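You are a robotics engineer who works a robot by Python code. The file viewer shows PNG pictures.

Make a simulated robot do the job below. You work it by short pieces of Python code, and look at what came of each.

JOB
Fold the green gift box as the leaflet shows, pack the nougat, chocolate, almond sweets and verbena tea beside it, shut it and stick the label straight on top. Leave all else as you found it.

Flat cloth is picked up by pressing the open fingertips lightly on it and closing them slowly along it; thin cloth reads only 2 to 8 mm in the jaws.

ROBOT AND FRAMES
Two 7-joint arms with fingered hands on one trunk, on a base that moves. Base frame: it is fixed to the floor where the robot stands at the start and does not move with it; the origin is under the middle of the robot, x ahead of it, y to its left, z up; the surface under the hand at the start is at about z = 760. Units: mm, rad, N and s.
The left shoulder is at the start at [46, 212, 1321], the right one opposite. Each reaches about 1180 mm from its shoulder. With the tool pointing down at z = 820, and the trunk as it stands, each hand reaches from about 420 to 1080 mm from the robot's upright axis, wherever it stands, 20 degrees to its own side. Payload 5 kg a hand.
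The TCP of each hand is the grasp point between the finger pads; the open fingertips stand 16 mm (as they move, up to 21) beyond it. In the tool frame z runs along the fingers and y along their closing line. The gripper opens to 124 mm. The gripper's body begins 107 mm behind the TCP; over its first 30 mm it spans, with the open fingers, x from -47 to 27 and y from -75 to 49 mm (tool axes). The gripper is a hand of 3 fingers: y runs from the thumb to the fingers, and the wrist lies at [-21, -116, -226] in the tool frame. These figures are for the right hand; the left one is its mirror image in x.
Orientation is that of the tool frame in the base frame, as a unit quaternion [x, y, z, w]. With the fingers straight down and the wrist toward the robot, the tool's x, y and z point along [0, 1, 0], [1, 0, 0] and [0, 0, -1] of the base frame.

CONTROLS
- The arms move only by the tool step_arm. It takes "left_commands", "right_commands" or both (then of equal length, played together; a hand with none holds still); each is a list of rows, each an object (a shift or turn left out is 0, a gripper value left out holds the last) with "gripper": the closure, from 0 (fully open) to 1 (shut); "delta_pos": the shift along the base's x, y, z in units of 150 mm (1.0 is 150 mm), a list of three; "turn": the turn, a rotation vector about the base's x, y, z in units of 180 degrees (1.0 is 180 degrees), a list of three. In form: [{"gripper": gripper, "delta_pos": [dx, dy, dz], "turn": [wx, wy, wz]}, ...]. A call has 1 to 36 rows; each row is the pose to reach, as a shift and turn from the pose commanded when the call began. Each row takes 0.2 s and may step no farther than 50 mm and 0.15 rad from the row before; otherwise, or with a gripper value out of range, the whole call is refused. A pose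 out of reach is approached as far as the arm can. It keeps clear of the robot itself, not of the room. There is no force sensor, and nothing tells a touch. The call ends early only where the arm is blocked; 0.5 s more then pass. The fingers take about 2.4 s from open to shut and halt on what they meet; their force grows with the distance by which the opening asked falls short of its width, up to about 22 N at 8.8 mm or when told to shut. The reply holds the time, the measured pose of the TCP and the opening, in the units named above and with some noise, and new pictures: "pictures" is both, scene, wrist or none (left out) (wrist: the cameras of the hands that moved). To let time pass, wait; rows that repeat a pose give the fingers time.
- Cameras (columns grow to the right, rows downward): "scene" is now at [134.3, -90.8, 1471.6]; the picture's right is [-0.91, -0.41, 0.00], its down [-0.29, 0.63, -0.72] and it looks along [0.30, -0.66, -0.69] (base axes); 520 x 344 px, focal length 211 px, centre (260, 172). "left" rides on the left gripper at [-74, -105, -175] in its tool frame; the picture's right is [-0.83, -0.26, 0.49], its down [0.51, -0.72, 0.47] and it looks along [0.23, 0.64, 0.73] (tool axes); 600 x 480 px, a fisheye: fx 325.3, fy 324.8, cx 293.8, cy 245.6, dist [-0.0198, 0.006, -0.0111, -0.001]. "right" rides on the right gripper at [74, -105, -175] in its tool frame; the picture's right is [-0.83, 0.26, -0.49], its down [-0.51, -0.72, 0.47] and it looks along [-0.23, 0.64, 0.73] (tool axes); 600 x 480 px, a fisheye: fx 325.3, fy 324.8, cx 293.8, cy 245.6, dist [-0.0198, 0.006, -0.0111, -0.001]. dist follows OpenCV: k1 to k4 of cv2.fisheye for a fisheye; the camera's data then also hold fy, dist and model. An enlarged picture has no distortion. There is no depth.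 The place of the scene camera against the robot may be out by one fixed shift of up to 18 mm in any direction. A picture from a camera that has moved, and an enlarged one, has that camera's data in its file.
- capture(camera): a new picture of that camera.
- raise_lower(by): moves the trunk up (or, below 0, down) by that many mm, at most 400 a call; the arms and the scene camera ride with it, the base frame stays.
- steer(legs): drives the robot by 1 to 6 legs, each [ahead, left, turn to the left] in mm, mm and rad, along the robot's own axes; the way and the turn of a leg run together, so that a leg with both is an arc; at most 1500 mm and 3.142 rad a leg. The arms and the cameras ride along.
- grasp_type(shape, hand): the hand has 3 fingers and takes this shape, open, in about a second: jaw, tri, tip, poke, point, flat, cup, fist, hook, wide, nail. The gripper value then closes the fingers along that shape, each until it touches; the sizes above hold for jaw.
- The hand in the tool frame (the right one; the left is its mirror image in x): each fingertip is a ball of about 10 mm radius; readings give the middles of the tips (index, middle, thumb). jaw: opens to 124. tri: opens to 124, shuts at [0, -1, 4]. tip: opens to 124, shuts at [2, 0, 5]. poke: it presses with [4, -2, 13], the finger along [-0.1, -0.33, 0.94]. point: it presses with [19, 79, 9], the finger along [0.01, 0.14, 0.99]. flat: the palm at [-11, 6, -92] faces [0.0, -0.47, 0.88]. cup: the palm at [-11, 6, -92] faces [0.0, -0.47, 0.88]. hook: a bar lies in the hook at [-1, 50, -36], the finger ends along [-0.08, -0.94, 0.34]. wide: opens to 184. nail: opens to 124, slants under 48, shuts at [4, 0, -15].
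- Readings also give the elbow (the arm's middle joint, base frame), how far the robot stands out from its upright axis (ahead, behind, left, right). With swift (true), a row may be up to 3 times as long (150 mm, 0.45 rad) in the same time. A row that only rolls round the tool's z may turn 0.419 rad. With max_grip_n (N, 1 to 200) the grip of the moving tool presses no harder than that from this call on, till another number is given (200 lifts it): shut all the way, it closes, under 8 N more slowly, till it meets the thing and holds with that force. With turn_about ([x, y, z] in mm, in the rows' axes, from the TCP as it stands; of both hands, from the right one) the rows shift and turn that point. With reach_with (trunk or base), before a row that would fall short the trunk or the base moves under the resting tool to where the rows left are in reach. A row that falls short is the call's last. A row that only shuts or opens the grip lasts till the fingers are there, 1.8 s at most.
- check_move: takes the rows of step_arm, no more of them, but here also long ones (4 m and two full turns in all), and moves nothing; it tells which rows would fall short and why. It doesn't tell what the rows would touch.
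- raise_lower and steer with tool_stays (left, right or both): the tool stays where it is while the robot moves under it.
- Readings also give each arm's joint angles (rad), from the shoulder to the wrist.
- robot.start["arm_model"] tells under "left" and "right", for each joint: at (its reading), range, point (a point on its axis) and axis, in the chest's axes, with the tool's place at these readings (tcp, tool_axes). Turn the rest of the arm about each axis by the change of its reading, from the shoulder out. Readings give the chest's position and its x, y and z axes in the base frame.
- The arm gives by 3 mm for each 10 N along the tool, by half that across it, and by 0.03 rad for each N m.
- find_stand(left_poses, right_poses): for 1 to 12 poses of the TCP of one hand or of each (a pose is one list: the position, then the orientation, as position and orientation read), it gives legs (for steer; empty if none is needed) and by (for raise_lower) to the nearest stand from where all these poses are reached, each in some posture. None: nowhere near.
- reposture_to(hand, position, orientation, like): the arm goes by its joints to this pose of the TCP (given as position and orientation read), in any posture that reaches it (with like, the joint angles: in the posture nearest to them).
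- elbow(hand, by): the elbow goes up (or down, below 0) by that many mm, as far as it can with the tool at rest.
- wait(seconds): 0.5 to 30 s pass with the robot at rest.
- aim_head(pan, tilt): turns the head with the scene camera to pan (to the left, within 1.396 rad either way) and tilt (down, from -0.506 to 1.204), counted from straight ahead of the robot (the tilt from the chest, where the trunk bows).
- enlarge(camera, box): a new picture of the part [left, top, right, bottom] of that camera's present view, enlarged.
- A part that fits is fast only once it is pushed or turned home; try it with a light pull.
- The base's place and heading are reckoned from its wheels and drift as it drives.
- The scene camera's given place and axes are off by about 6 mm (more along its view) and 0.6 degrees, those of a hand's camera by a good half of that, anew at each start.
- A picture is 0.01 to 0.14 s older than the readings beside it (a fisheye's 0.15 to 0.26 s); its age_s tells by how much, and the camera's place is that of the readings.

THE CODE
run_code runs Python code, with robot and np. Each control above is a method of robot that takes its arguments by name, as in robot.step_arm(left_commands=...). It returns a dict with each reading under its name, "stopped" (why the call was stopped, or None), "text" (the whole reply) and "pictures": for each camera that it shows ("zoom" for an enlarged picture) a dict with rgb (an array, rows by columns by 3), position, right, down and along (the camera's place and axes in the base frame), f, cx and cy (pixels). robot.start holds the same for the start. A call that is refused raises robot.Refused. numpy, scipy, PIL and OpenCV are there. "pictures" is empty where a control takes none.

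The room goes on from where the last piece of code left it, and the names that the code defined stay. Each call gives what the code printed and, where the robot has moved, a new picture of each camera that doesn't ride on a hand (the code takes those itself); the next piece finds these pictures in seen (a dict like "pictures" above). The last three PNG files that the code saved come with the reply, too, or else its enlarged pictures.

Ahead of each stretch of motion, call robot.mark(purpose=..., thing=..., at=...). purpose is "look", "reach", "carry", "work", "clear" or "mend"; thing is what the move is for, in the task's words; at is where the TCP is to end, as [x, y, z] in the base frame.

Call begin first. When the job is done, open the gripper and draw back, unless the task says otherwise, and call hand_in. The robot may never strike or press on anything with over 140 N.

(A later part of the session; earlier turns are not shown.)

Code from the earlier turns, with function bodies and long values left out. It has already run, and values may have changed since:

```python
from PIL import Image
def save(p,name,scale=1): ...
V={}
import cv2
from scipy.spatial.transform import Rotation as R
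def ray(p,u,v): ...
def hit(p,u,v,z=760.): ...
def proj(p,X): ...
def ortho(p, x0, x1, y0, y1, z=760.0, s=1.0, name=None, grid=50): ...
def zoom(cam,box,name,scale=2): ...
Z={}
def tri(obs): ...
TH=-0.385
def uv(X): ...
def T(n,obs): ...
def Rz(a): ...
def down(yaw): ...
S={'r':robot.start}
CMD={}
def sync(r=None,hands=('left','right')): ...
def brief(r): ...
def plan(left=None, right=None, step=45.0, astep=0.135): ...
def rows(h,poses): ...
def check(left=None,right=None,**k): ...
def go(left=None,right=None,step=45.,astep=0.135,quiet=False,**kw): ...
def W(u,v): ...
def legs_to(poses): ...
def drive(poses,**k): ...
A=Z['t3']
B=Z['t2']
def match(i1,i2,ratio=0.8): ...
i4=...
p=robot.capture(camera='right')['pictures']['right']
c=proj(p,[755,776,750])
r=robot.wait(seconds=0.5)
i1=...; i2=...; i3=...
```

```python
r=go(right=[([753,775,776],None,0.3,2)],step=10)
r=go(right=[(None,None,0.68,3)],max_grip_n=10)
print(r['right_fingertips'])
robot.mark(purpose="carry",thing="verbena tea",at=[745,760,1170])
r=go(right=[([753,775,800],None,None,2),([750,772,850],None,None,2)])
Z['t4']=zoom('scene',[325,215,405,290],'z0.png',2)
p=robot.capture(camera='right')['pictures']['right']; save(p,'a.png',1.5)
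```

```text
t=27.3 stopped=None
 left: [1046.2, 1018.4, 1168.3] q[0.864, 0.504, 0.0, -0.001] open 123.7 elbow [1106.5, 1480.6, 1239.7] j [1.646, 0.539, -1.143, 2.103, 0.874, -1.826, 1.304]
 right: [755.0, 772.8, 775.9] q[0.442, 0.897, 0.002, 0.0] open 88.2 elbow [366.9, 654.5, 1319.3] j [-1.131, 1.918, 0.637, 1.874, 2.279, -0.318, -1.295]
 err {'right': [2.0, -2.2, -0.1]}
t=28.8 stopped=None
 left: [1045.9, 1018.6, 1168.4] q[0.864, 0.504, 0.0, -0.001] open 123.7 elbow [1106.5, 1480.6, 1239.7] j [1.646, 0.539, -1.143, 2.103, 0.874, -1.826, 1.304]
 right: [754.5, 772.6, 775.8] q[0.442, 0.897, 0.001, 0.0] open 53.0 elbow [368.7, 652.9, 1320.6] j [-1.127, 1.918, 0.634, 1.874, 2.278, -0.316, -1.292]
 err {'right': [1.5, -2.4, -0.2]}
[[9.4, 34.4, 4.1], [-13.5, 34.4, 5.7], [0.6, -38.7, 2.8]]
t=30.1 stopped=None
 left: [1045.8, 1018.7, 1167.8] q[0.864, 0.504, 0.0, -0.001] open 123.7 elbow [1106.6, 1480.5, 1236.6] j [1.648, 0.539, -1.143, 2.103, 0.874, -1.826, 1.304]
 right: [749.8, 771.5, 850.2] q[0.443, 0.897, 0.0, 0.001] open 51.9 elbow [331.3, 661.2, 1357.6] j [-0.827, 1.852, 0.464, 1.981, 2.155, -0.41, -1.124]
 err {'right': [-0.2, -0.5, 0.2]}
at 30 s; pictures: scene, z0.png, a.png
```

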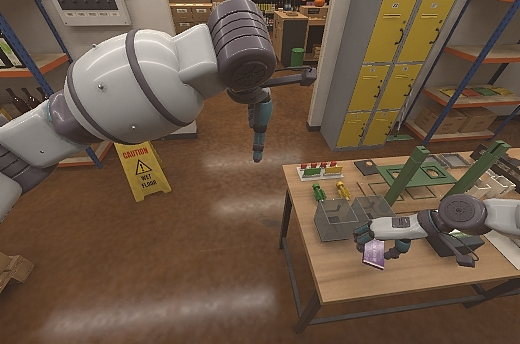

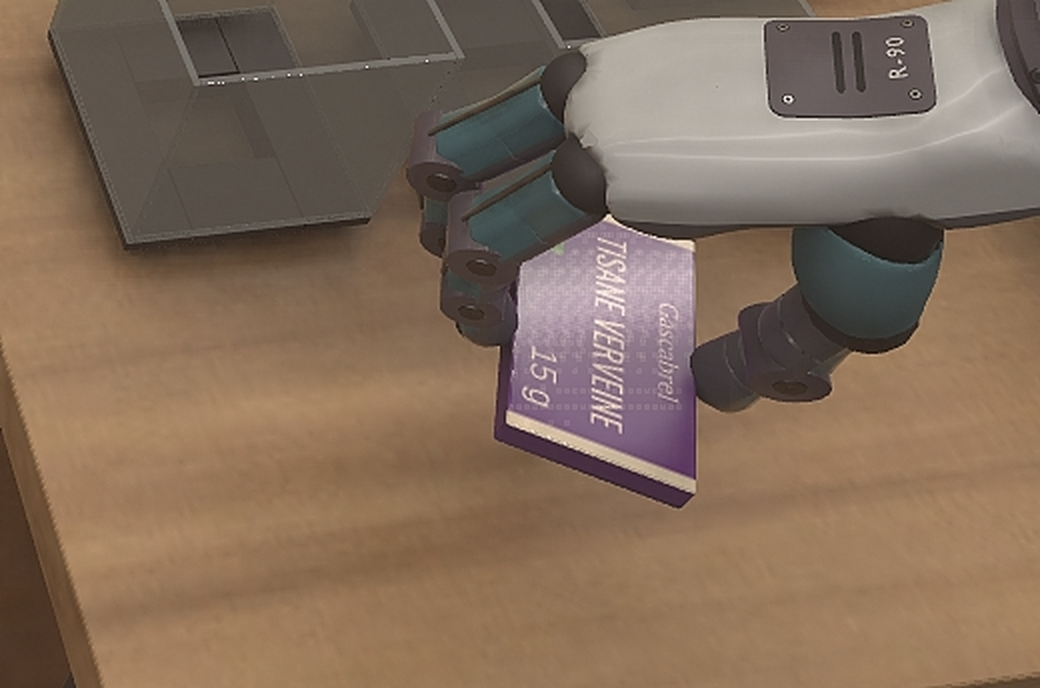

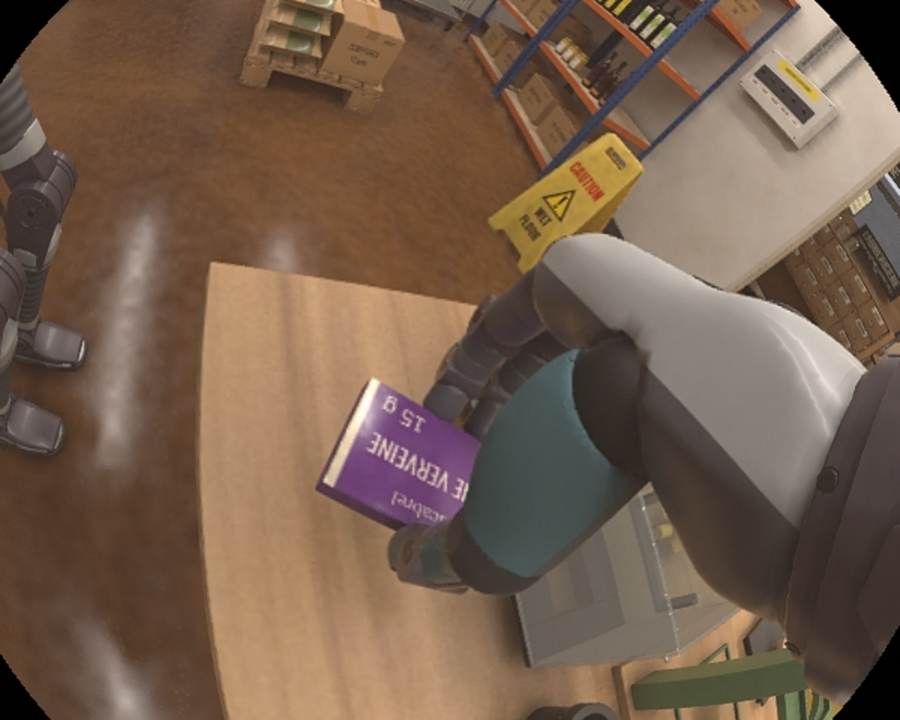

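```python
def RB(a,l,z):
    x,y,h=S['r']['robot x, y, heading']; return np.array([x+a*np.cos(h)-l*np.sin(h),y+a*np.sin(h)+l*np.cos(h),z])
hd=S['r']['robot x, y, heading'][2]
r=go(right=[([745,770,950],down(hd+0.95),None),(RB(520,-350,1170),down(hd+0.5),None)],left=[(RB(620,70,1170),down(hd-0.1),None),(RB(560,280,1170),down(hd-0.4),None)])
print(r['stands out'])
robot.mark(purpose="carry",thing="verbena tea",at=[750,-400,1170])
r=drive([(W(620,1620),TH-np.pi/2),(W(1320,1380),-2.8),(W(1340,640),-3.1)])
save(r['pictures']['scene'],'a.png',2)
```

```text
t=32.8 stopped=None
 left: [1114.6, 1298.8, 1174.7] q[0.948, 0.318, 0.001, 0.001] open 123.8 elbow [982.7, 1824.4, 1282.4] j [1.494, 1.33, -0.92, 2.304, 1.337, -1.269, 0.559]
 right: [765.6, 772.7, 1170.8] q[0.715, 0.699, 0.001, -0.001] open 51.9 elbow [216.3, 698.4, 1314.4] j [-0.077, 1.545, 0.614, 2.304, 1.539, -1.119, 0.262]
 err {'left': [-0.7, -0.2, 4.7], 'right': [-0.4, -0.5, 0.8]}
[657.0, 260.0, 756.0, 773.0]
[[315.45, 690.669, -1.433], [-69.897, 759.229, -0.844], [388.114, 633.637, -0.3]]
t=51.5 stopped=None
 left: [1061.0, -257.8, 1172.8] q[-0.597, 0.803, 0.001, 0.0] open 123.8 elbow [1476.9, -603.7, 1284.4] j [1.494, 1.33, -0.92, 2.306, 1.339, -1.269, 0.56]
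 right: [1034.6, 372.7, 1172.0] q[0.886, -0.463, -0.001, -0.003] open 51.6 elbow [1430.4, 758.2, 1313.9] j [-0.075, 1.546, 0.614, 2.306, 1.534, -1.122, 0.262]
base [1586.6, 80.9, -3.026] [1440.  671.    0.] [657.0, 260.0, 758.0, 771.0]
at 52 s; pictures: scene, a.png
```

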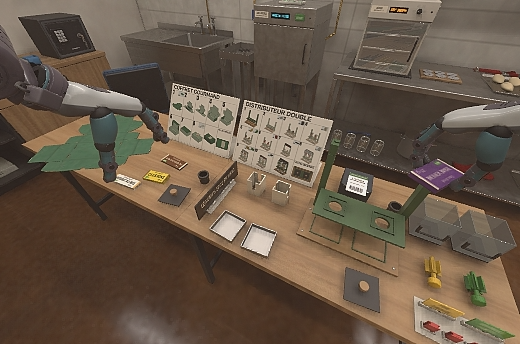

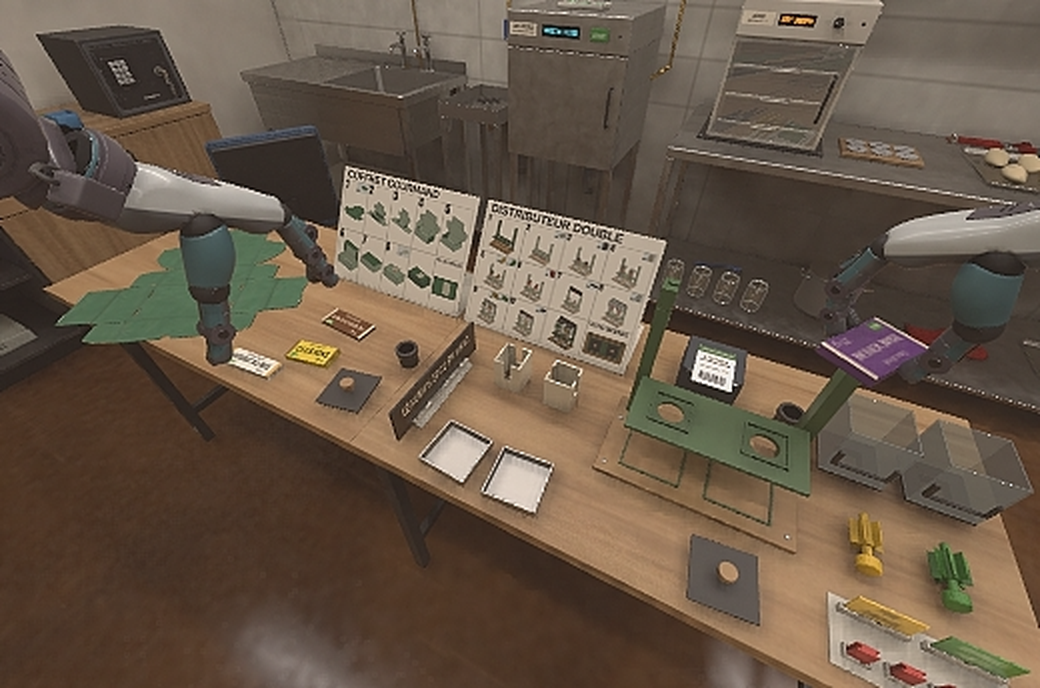

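```python
V['w']=r['pictures']['scene']
Z['L']=zoom('scene',[160,80,250,160],'z0.png',2.5)
Z['d2']=zoom('scene',[290,130,440,290],'z1.png',2)
Z['d3']=zoom('scene',[325,160,390,210],'z2.png',2)
p=V['w']
for n,(u,v) in dict(c_r=(46,287),seam=(352,440),seam2=(465,320)).items(): print(n,uv(hit(p,u/2,v/2,760)))
```

```text
c_r [ 1042. -1096.   760.]
seam [1005.   55.  760.]
seam2 [589.  43. 760.]
at 52 s; pictures: z0.png, z1.png, z2.png
```

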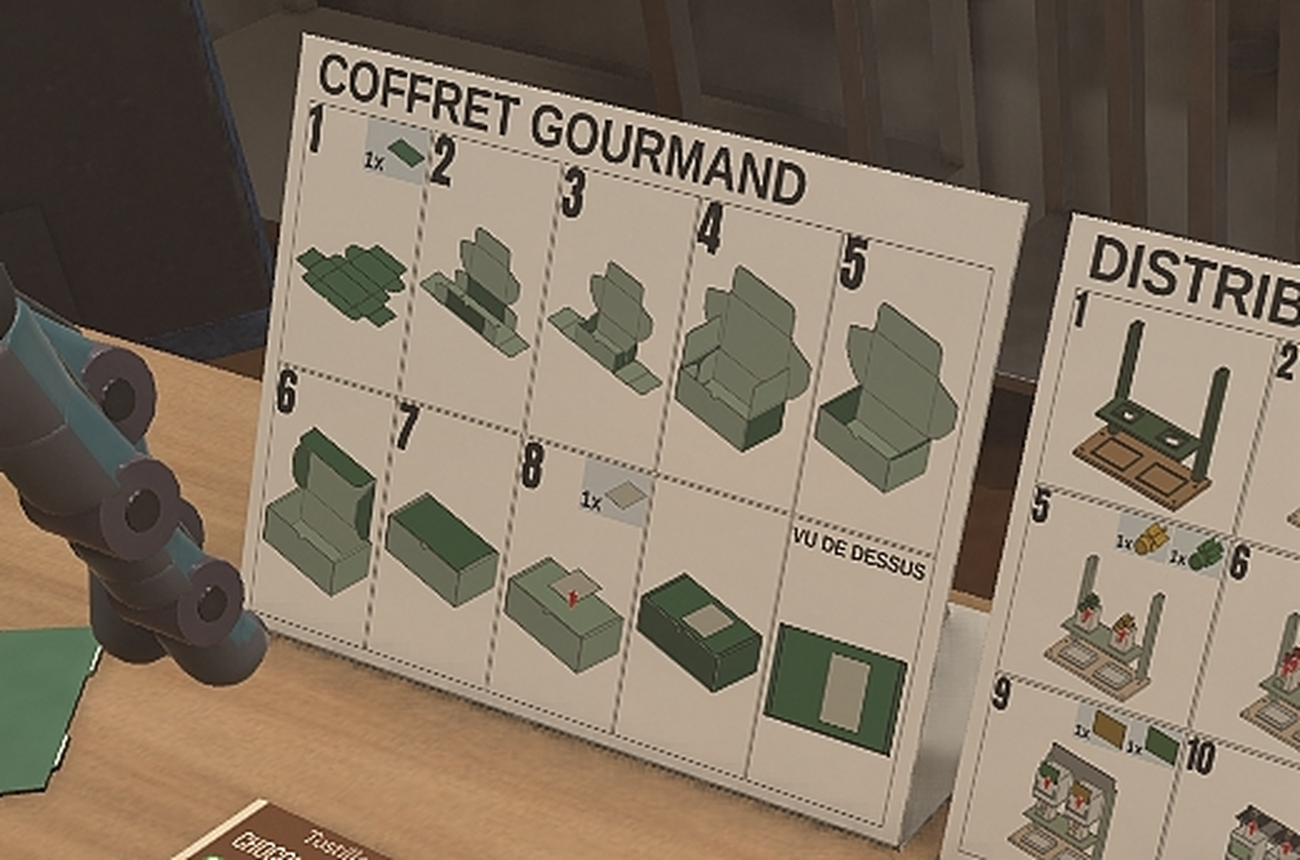

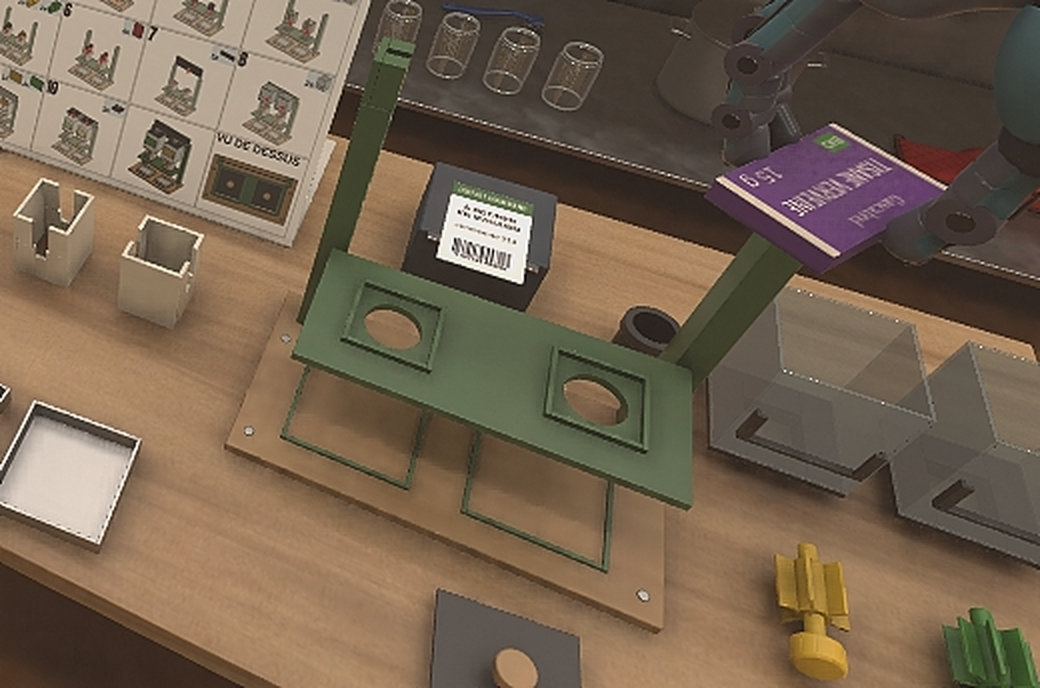

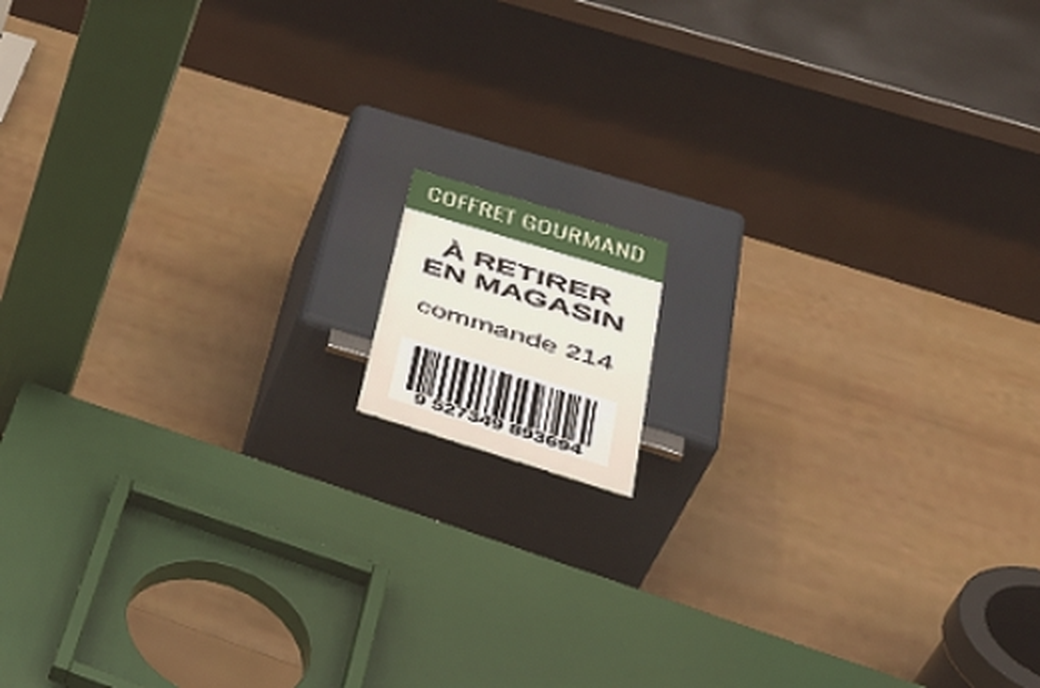

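```python
Z['b1']=zoom('scene',[20,100,220,215],'z0.png',2)
ortho(Z['b1'],0,1000,-1400,-200,z=762,s=0.9,name='o.png');
```

```text
at 52 s; pictures: z0.png, o.png
```

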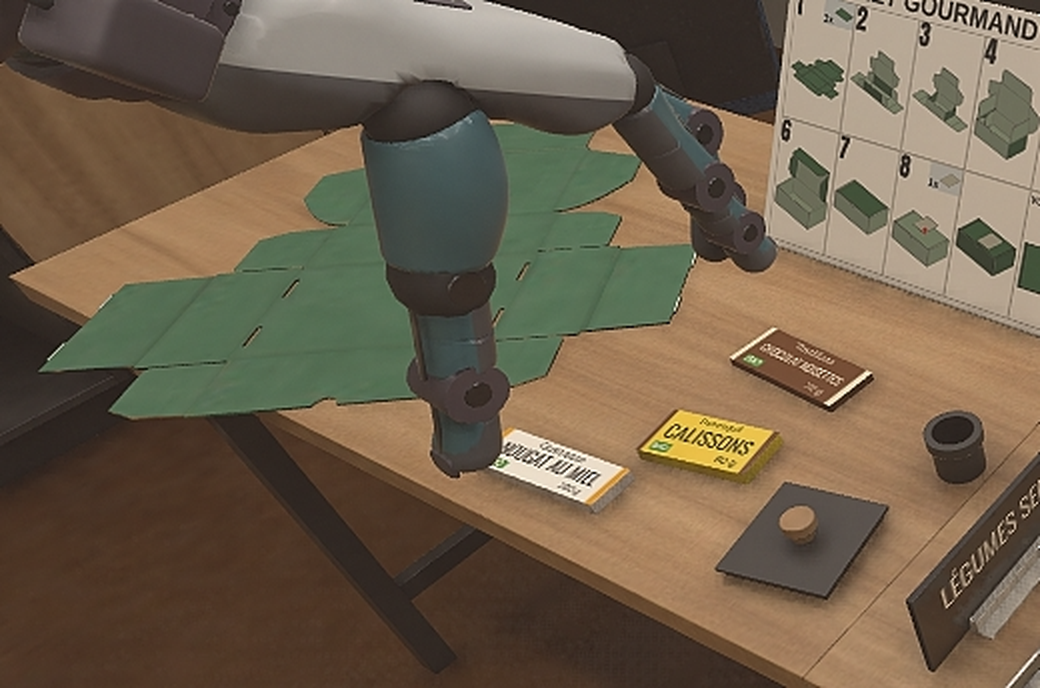

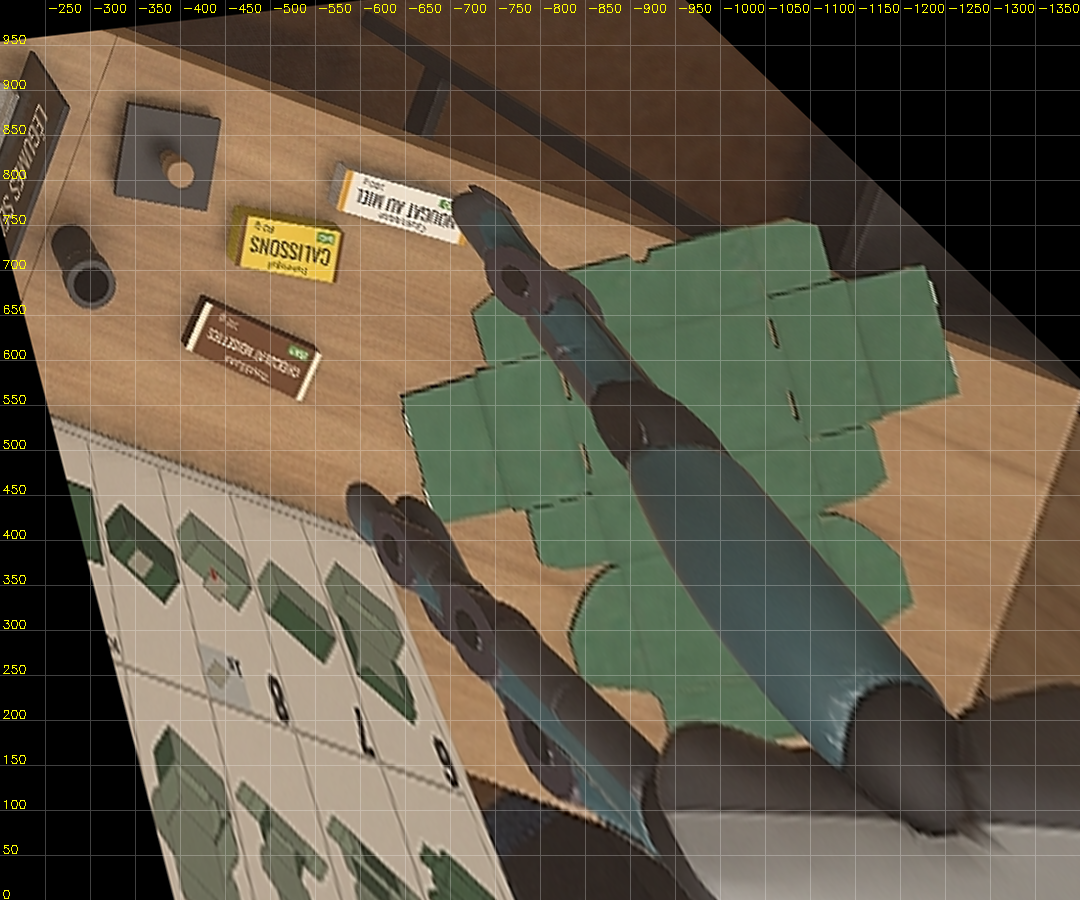

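```python
robot.mark(purpose="carry",thing="verbena tea",at=[600,-560,1170])
r=drive([(np.array([1185,-785.]),-2.88)])
r=robot.aim_head(pan=0.0,tilt=0.85); V['f']=r['pictures']['scene']; save(V['f'],'a.png',2)
ortho(V['f'],0,1100,-1500,-200,z=762,s=0.8,name='o.png');
```

```text
[[557.31, 775.945, 0.146]]
t=59.2 stopped=None
 left: [718.4, -1214.8, 1174.0] q[-0.654, 0.757, 0.0, -0.001] open 123.8 elbow [1182.7, -1497.4, 1282.2] j [1.494, 1.33, -0.92, 2.306, 1.339, -1.269, 0.56]
 right: [595.9, -596.2, 1171.5] q[0.918, -0.396, -0.001, -0.002] open 51.2 elbow [931.8, -158.4, 1315.9] j [-0.075, 1.546, 0.614, 2.306, 1.534, -1.122, 0.262]
base [1187.7, -806.3, -2.884] [1404. -301.    0.] [657.0, 260.0, 757.0, 772.0]
at 60 s; pictures: scene, a.png, o.png
```

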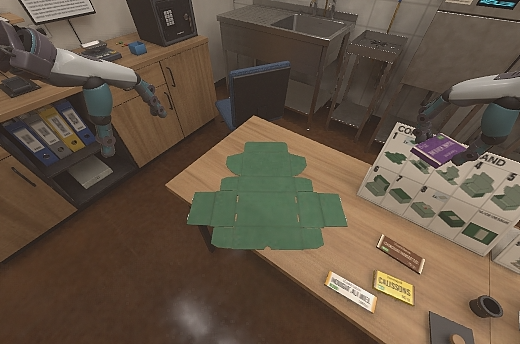

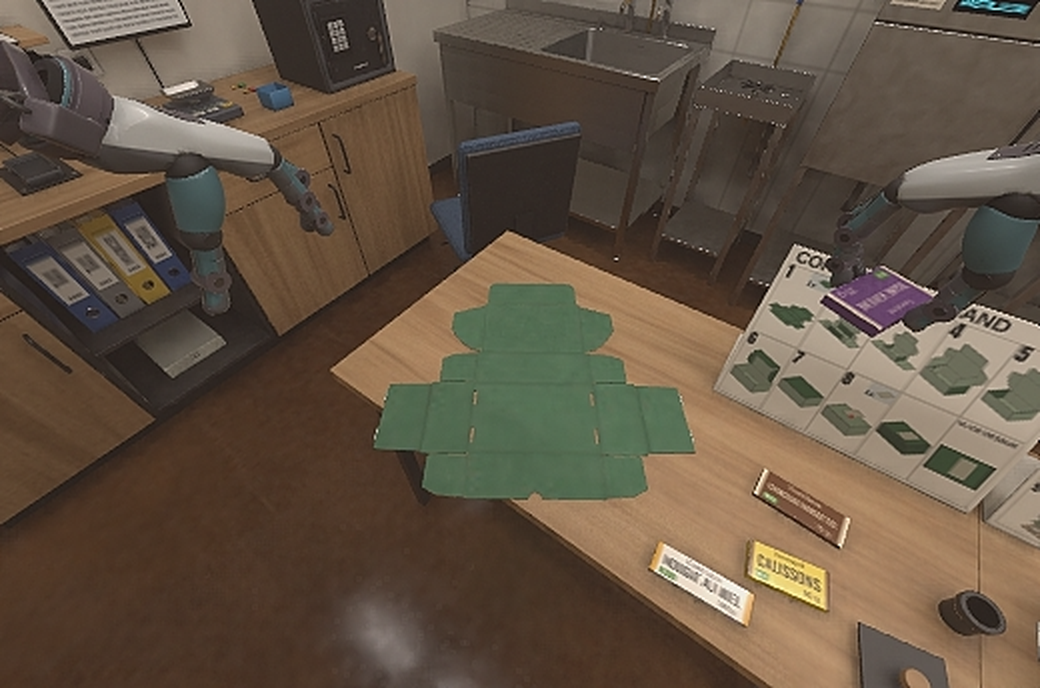

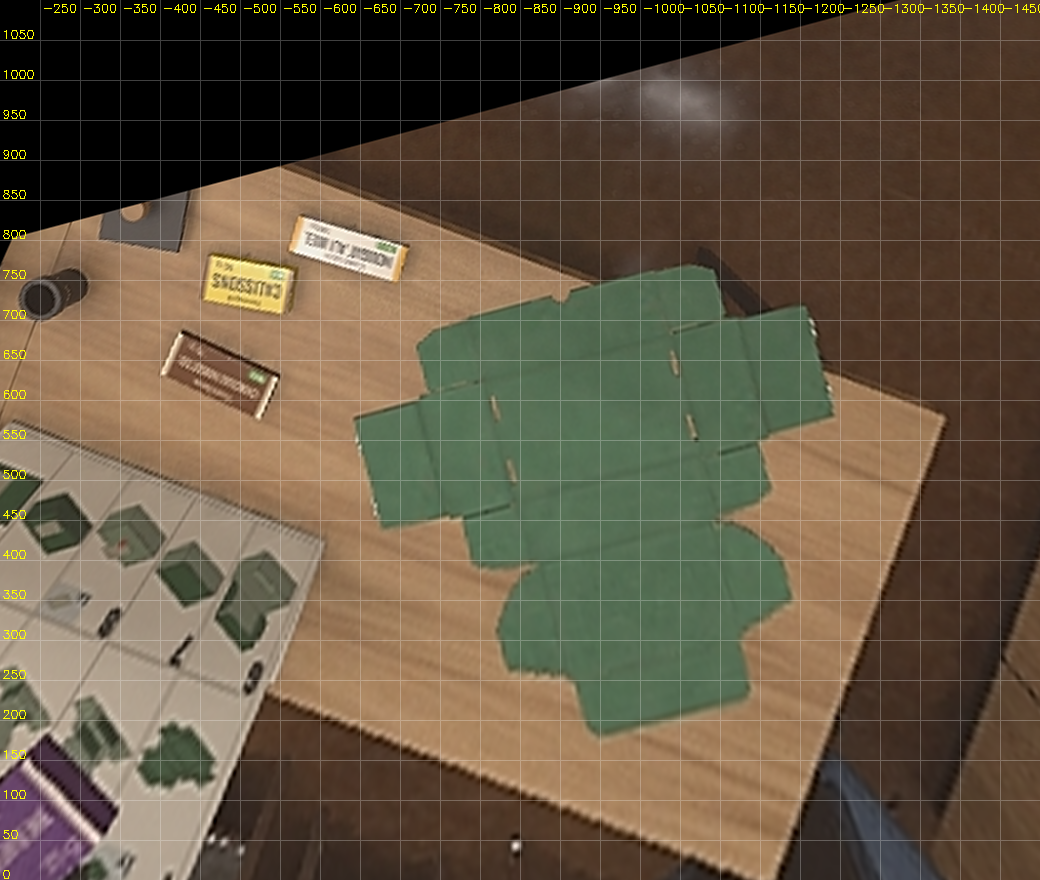

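```python
F={'o':np.array([585.,-937.,760.]),'h':np.radians(15.5)-np.pi}
def FA():
    h=F['h']; return np.array([[np.sin(h),-np.cos(h),0],[np.cos(h),np.sin(h),0],[0,0,1.]])  # rows: X (right), Y (ahead), Z
def Wd(x,y=None,z=None):
    P=np.array([x,y,z],float) if y is not None else np.asarray(x,float)
    return F['o']+P@FA()
def Bx(P): return (np.asarray(P,float)-F['o'])@FA().T
def top(p,x0,x1,y0,y1,z=3.,s=2.0,name=None,grid=20):
    xs=np.arange(x0,x1,1/s); ys=np.arange(y1,y0,-1/s); Y,X=np.meshgrid(ys,xs,indexing='ij')
    P=Wd(np.stack([X,Y,np.full_like(X,z)],-1)); uv_=proj(p,P).astype(np.float32)
    im=cv2.remap(np.ascontiguousarray(p['rgb']).astype(np.uint8),uv_[...,0],uv_[...,1],cv2.INTER_CUBIC)
    im[((P-np.array(p['position']))@np.array(p['along']))<=0]=0
    if grid:
        ov=im.copy()
        for y in np.arange(np.ceil(y0/grid)*grid,y1,grid):
            r=int(round((y1-y)*s)); cv2.line(ov,(0,r),(im.shape[1],r),(255,255,255),1)
        for x in np.arange(np.ceil(x0/grid)*grid,x1,grid):
            c=int(round((x-x0)*s)); cv2.line(ov,(c,0),(c,im.shape[0]),(255,255,255),1)
        im=cv2.addWeighted(im,0.85,ov,0.15,0); g2=grid*(2 if grid*s<38 else 1)
        for y in np.arange(np.ceil(y0/g2)*g2,y1,g2): cv2.putText(im,str(int(y)),(2,int(round((y1-y)*s))+4),0,0.38,(255,255,0),1)
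        for x in np.arange(np.ceil(x0/g2)*g2,x1,g2): cv2.putText(im,str(int(x)),(int(round((x-x0)*s))-10,12),0,0.38,(255,255,0),1)
    if name: Image.fromarray(im).save(name)
    return im
def look(cam,pts,name=None,scale=1.5,pad=10):
    p=robot.capture(camera=cam)['pictures'][cam]; c=proj(p,Wd(np.array(pts,float))); H,Wi=p['rgb'].shape[:2]
    b=[max(0,c[:,0].min()-pad),max(0,c[:,1].min()-pad),min(Wi,c[:,0].max()+pad),min(H,c[:,1].max()+pad)]
    if b[2]-b[0]<8: b[0],b[2]=(0,10) if b[0]<Wi/2 else (Wi-10,Wi)
    if b[3]-b[1]<8: b[1],b[3]=(0,10) if b[1]<H/2 else (H-10,H)
    q=robot.enlarge(camera=cam,box=[float(x) for x in b])['pictures']['zoom']
    if name: save(q,name,scale)
    return q
blank=[[-300,-170,0],[300,-170,0],[300,100,0],[-300,100,0],[-110,400,0],[110,400,0]]
Z['s']=look('scene',blank,'z0.png',2,3)
top(Z['s'],-320,320,-200,420,s=1.7,name='o1.png')
Z['lh']=look('left',blank,None); top(Z['lh'],-320,320,-200,420,s=1.7,name='o2.png');
```

```text
at 60 s; pictures: z0.png, o1.png, o2.png
```

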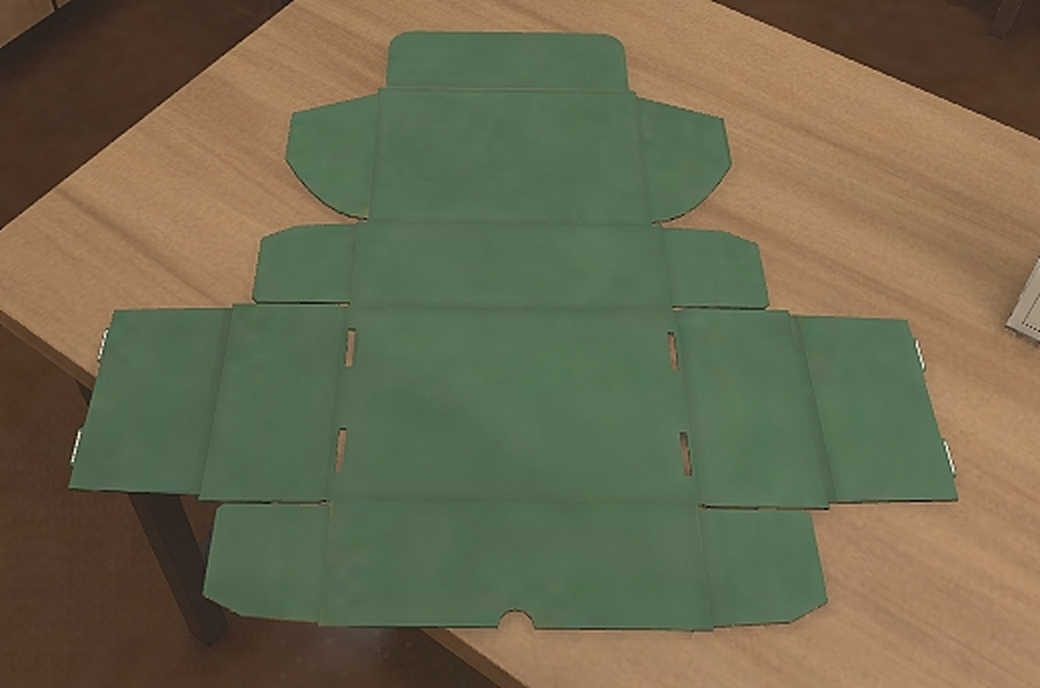

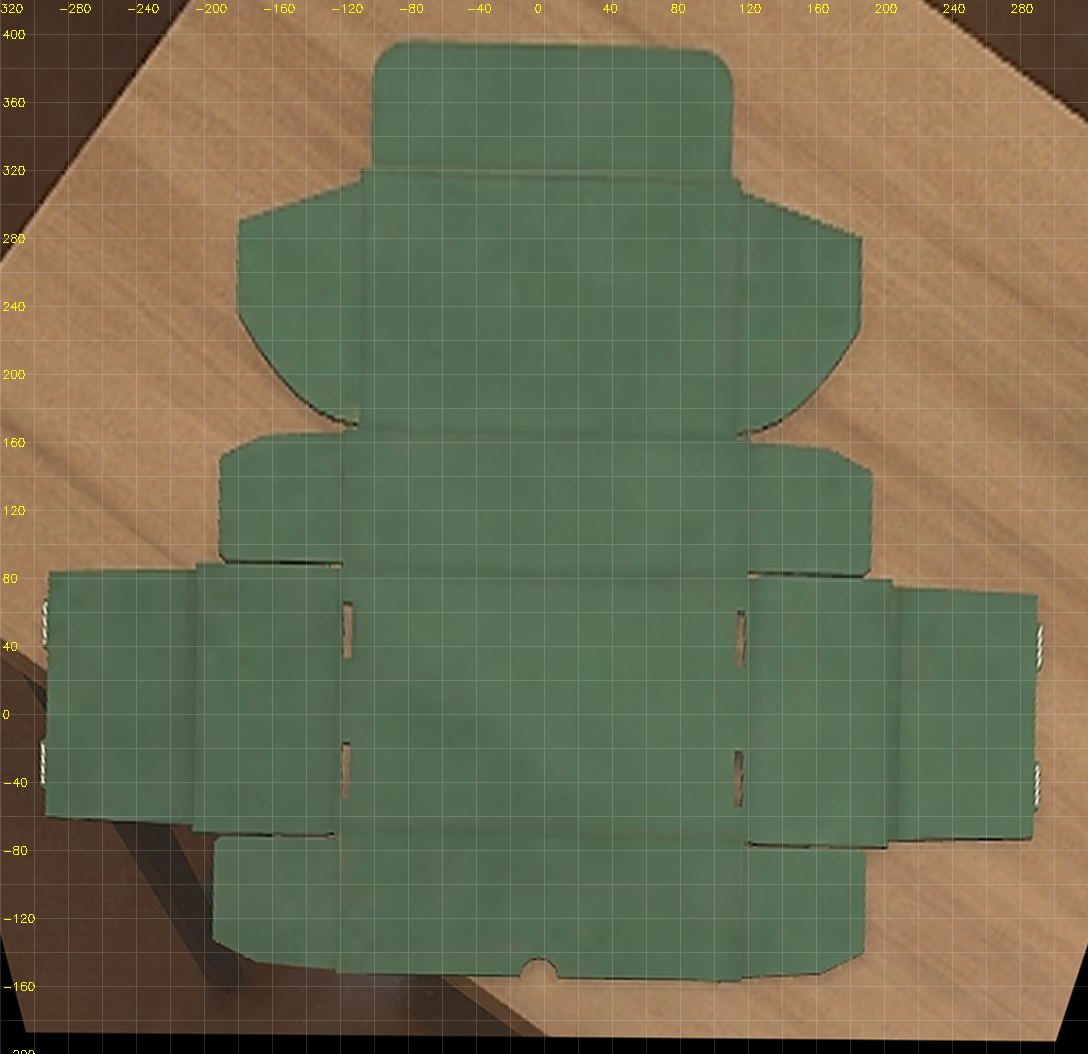

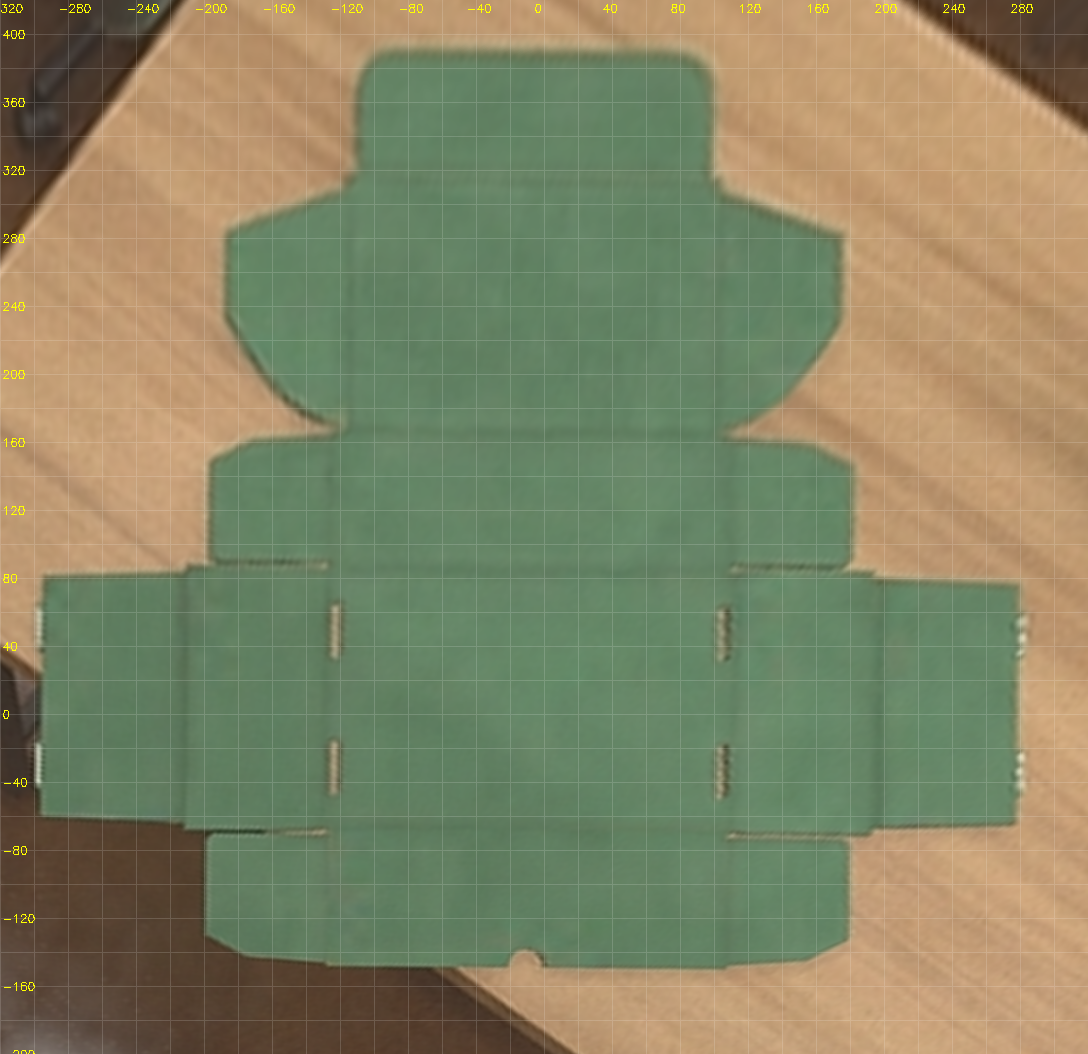

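```python
# recentre the box frame on the base panel (hand camera)
F['o']=Wd(-9,7.5,0); F['h']-=np.radians(0.6)
def OB(yaw=0.,pitch=0.,roll=0.):
    # degrees; yaw: tool y from +Y toward the left; pitch>0 tips the fingers' direction toward tool +y; roll about tool y
    return down(F['h']+np.radians(yaw))*R.from_rotvec([-np.radians(pitch),0,0])*R.from_rotvec([0,np.radians(roll),0])
def ax(q): return (q.as_matrix().T@FA().T).round(2)
print(ax(OB(0,25)))
def at(P,q,off): return Wd(P)-q.apply(off)
TH_L=np.array([-0.2,-72.4,2.4])
qL=OB(-10,25)
def arc_front(th,rad=68,X=-92):
    t=np.radians(th); return np.array([X,-75-rad*np.cos(t)-10*np.sin(t),1.5+rad*np.sin(t)-11.5*np.cos(t)])
check(left=[(at([-100,-190,20],qL,TH_L),qL,0),(at(arc_front(0),qL,TH_L),qL,0),(at(arc_front(60),qL,TH_L),qL,0),(at(arc_front(120),qL,TH_L),qL,0)])
check(right=[([420,-700,950],down(-2.7),None),([325,-705,800],down(-2.7),None),([325,-705,776],down(-2.7),None),(Wd(200,100,100),OB(45),None),(Wd(35,0,17),OB(90),None)]);
print(Bx([325,-705,760]),Bx([1187.7,-806.3,760]))
```

```text
[[-1.   -0.    0.  ]
 [-0.    0.91  0.42]
 [-0.    0.42 -0.91]]
every row is in reach
left fingertips at the last pose, as now bent (base frame): [[520.0, -1026.0, 884.0], [521.0, -1051.0, 884.0], [651.0, -1023.0, 826.0]]
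every row is in reach
right fingertips at the last pose, as now bent (base frame): [[587.0, -942.0, 770.0], [565.0, -949.0, 771.0], [559.0, -874.0, 771.0]]
[300.13182153 184.1976299    0.        ] [ -19.59053596 -623.44746179    0.        ]
at 60 s; pictures: scene
```

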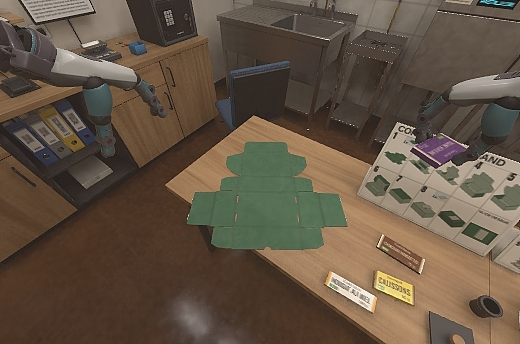

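```python
robot.mark(purpose="carry",thing="verbena tea",at=[330,-712,777])
r=go(right=[([480,-690,1030],down(-2.6),None),([345,-712,860],down(-2.7),None),([330,-712,795],None,None,3),([330,-712,777],None,None,3)],
     left=[(Wd(-200,-90,300),OB(-18,8),0),(Wd(-110,-110,150),qL,0),(at([-95,-185,50],qL,TH_L),qL,0),None])
Z['s']=look('scene',[[200,80,0],[400,300,100]],'z0.png',2,3)
```

```text
t=62.7 stopped=None
 left: [713.2, -1105.6, 1039.0] q[-0.692, 0.717, 0.064, -0.061] open 123.8 elbow [1135.5, -1480.7, 1203.4] j [1.246, 1.182, -1.091, 2.508, 0.632, -1.216, 1.049]
 right: [454.0, -689.5, 993.5] q[0.866, -0.5, -0.002, 0.0] open 51.0 elbow [750.9, -288.0, 1436.4] j [-0.667, 2.115, 0.613, 2.021, 1.011, -0.579, 1.03]
 err {'left': [-5.8, -108.0, 196.2], 'right': [124.0, 22.5, 216.5]}
at 63 s; pictures: scene, z0.png
```

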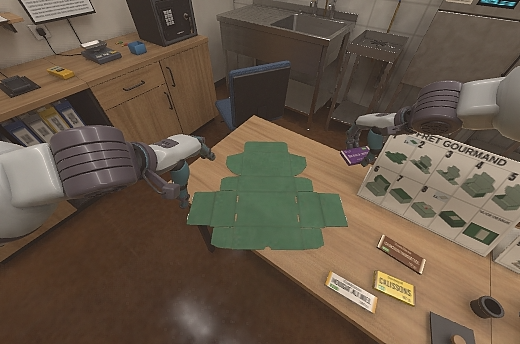

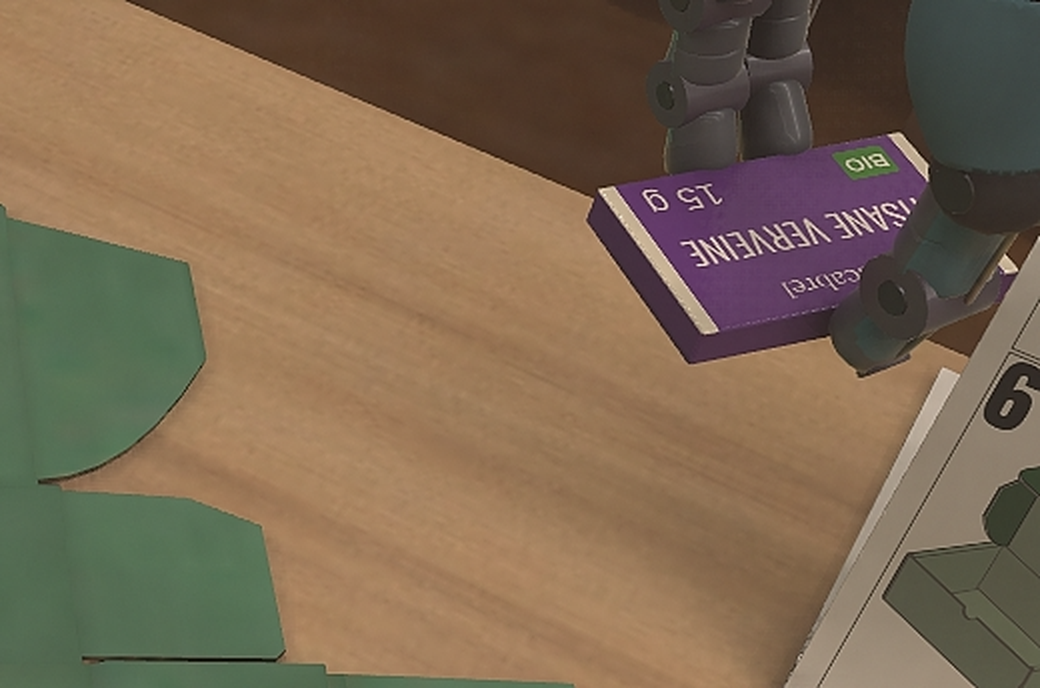

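```python
print(S['r']['text']); print([k for k in S['r']])
sync()
check(left=[(Wd(-110,-110,150),qL,0),(at([-95,-185,50],qL,TH_L),qL,0),(at(arc_front(0),qL,TH_L),qL,0)],step=45,astep=0.135);
```

```text
time: 62.7
left_position: [713.2, -1105.6, 1039.0]
left_orientation: [-0.692, 0.717, 0.064, -0.061]
left_opening: 123.8
left_shape: jaw
left_fingertips: [[-8.9, 71.3, 3.7], [15.4, 71.3, 4.6], [-0.2, -72.4, 2.4]]
left_joint angles: [1.246, 1.182, -1.091, 2.508, 0.632, -1.216, 1.049]
left_elbow: [1135.5, -1480.7, 1203.4]
left hand out of reach, approached as far as the arm can: row 6 (row 6: joint 4 at its end (1 is at the shoulder); short by 12.0 mm and 0.017 rad)
right_position: [454.0, -689.5, 993.5]
right_orientation: [0.866, -0.5, -0.002, 0.0]
right_opening: 51.0
right_shape: jaw
right_fingertips: [[7.1, 33.0, 5.4], [-14.4, 32.6, 3.8], [0.3, -40.4, 3.8]]
right_joint angles: [-0.667, 2.115, 0.613, 2.021, 1.011, -0.579, 1.03]
right_elbow: [750.9, -288.0, 1436.4]
left joints allow a turn about the tool's z of: [4.189, 0.0]
right joints allow a turn about the tool's z of: [2.269, -0.175]
trunk travel left (down, up): [-506.0, 58.0]
robot x, y, heading: [1187.7, -806.3, -2.884]
stands out: [762.0, 260.0, 723.0, 707.0]
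chest position: [1159.1, -810.5, 1323.1]
chest axes: [[-0.9132, -0.2464, -0.3245], [0.2605, -0.9655, 0.0], [-0.3133, -0.0845, 0.9459]]
head pan, tilt: [-0.002, 0.848]
['stopped', 'text', 'time', 'left_position', 'left_orientation', 'left_opening', 'left_shape', 'left_fingertips', 'left_joint angles', 'left_elbow', 'left hand out of reach, approached as far as the arm can', 'right_position', 'right_orientation', 'right_opening', 'right_shape', 'right_fingertips', 'right_joint angles', 'right_elbow', "left joints allow a turn about the tool's z of", "right joints allow a turn about the tool's z of", 'trunk travel left (down, up)', 'robot x, y, heading', 'stands out', 'chest position', 'chest axes', 'head pan, tilt', 'pictures']
left hand would fall short: row 1, 2, 3 (row 1: joint 4 at its end (1 is at the shoulder); short by 19.0 mm and 0.035 rad; another posture of the arm reaches the last pose; with reach_with the robot looks for a place from which the rows are in reach)
left fingertips at the last pose, as now bent (base frame): [[613.0, -1002.0, 809.0], [614.0, -1027.0, 808.0], [744.0, -1000.0, 750.0]]
at 63 s; pictures: scene
```

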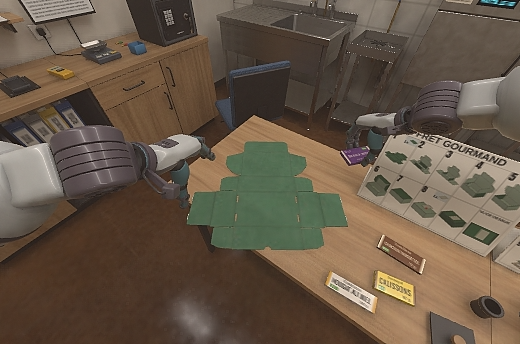

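```python
def go(left=None,right=None,step=45.,astep=0.135,quiet=False,force=False,**kw):
    P=plan(left,right,step,astep); n=len(next(iter(P.values())))
    if not force:
        idx=np.unique(np.linspace(0,n-1,min(n,36)).round().astype(int))
        c=robot.check_move(**{h+'_commands':rows(h,[P[h][i] for i in idx]) for h in P})
        if 'every row is in reach' not in c['text']:
            print('NOT MOVED',n,'rows:',c['text']); raise RuntimeError('reach')
    nch=int(np.ceil(n/36)); sz=int(np.ceil(n/nch))
    for i in range(0,n,sz):
        r=robot.step_arm(**{h+'_commands':rows(h,P[h][i:i+sz]) for h in P},**kw)
        S['r']=r
        for h in P: CMD[h]=list(P[h][min(i+sz,n)-1][:2])
        short=[l for l in r['text'].split('\n') if 'out of reach' in l or 'block' in l or 'short' in l]
        if r['stopped'] or short:
            print('STOP',r['stopped'],short); rep(r); sync(r,P.keys()); raise RuntimeError('stopped')
    if not quiet: rep(r)
    return r
def tips(h,r=None):
    r=r or S['r']; q=R.from_quat(r[h+'_orientation']); return Bx(np.array(r[h+'_position'])+q.apply(np.array(r[h+'_fingertips'])))
def rep(r):
    S['r']=r; print('t',r['time'])
    for h in ('left','right'):
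        q=R.from_quat(r[h+'_orientation'])
        print(f" {h}: tcp {Bx(r[h+'_position']).round(1).tolist()} err {(Bx(r[h+'_position'])-Bx(CMD[h][0])).round(1).tolist()} aerr {np.degrees((q*CMD[h][1].inv()).magnitude()):.1f} open {r[h+'_opening']} tips {tips(h,r).round(1).tolist()} elb {Bx(r[h+'_elbow']).round().tolist()} j {np.round(r[h+'_joint angles'],2).tolist()}")
r=go(right=[([345,-712,860],down(-2.7),None),([330,-712,795],None,None,3),([330,-712,778],None,None,3)],
     left=[(Wd(-150,-70,130),OB(-14,15),0),(at([-95,-180,40],qL,TH_L),qL,0),None])
Z['s']=look('scene',[[200,80,0],[400,300,100]],'z0.png',2,3)
```

```text
t 65.9
 left: tcp [-83.8, -117.4, 72.1] err [0.1, -1.1, -0.7] aerr 0.2 open 123.8 tips [[-63.8, -53.8, 99.0], [-87.7, -49.2, 98.2], [-94.6, -181.0, 39.2]] elb [-565.0, -429.0, 255.0] j [0.75, 0.85, -1.3, 2.32, -0.43, -1.23, 1.37]
 right: tcp [290.5, 184.1, 19.2] err [-1.6, 2.9, 1.2] aerr 0.2 open 51.6 tips [[277.6, 215.3, 13.9], [298.8, 218.7, 15.4], [297.6, 144.4, 16.5]] elb [483.0, -194.0, 562.0] j [-1.16, 2.44, 0.67, 1.46, 0.72, -0.31, 1.42]
at 66 s; pictures: scene, z0.png
```

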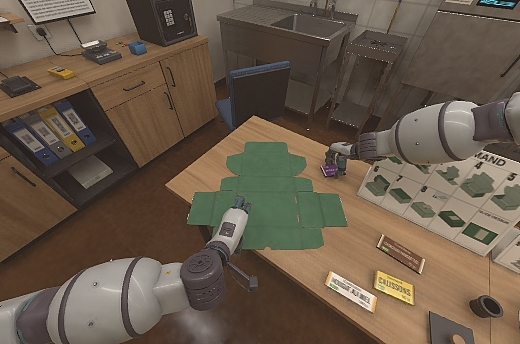

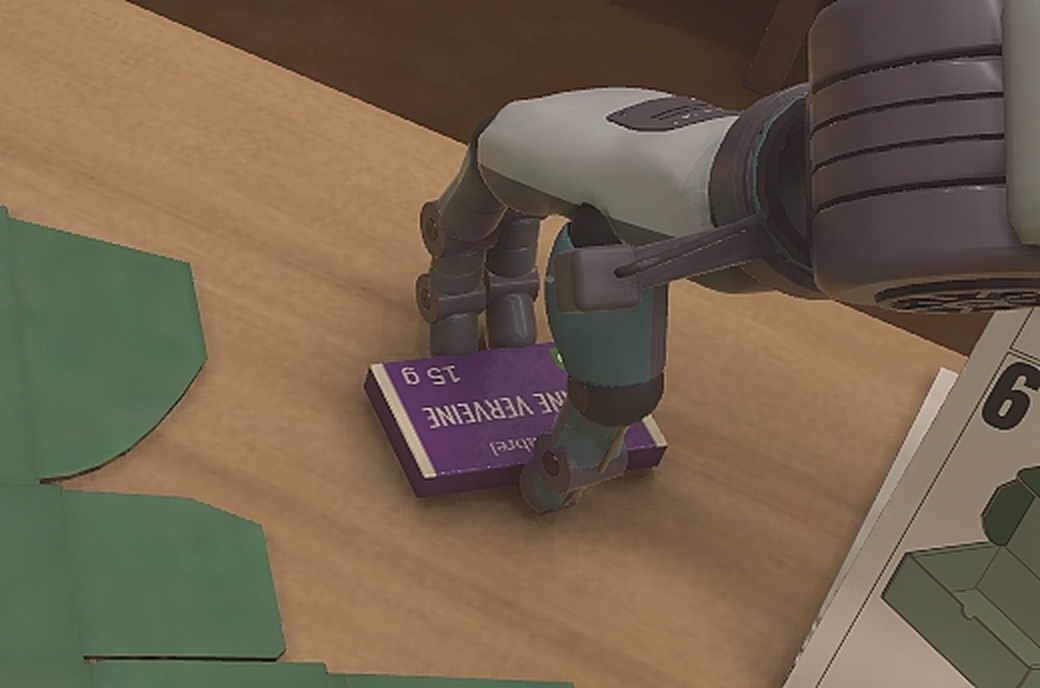

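```python
go(right=[([330,-712,775.5],None,None),(None,None,0.35,2)],quiet=True)
robot.mark(purpose="reach",thing="green gift box (hold the base)",at=Wd(40,5,17).tolist())
qR=OB(90,1.0)
r=go(right=[([335,-715,820],None,0.2),(Wd(170,90,110),OB(50),0),(Wd(42,5,60),qR,0),(Wd(42,5,35),qR,0,3)])
Z['s']=look('scene',[[-300,-170,0],[300,-170,0],[350,250,0]],'z0.png',2,3)
Z['rh']=look('right',[[-130,-160,0],[130,-160,0],[130,80,0],[-130,80,0]],'z1.png')
Z['lh']=look('left',[[-200,-200,0],[60,-200,0],[60,80,0],[-130,80,0]],'z2.png')
```

```text
NOT MOVED 16 rows: right hand would fall short: row 15, 16 (row 15: joint 1, 2 at its end (1 is at the shoulder); short by 10.0 mm and 0.0 rad; another posture of the arm reaches the last pose; with reach_with the robot looks for a place from which the rows are in reach)
right fingertips at the last pose, as now bent (base frame): [[583.0, -957.0, 792.0], [560.0, -963.0, 792.0], [550.0, -862.0, 792.0]]
Traceback (most recent call last):
  File "code35", line 5, in <module>
    r=go(right=[([335,-715,820],None,0.2),(Wd(170,90,110),OB(50),0),(Wd(42,5,60),qR,0),(Wd(42,5,35),qR,0,3)])
  File "code34", line 8, in go
    print('NOT MOVED',n,'rows:',c['text']); raise RuntimeError('reach')
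                                            ^^^^^^^^^^^^^^^^^^^^^^^^^^^
RuntimeError: reach
at 68 s; pictures: scene
```

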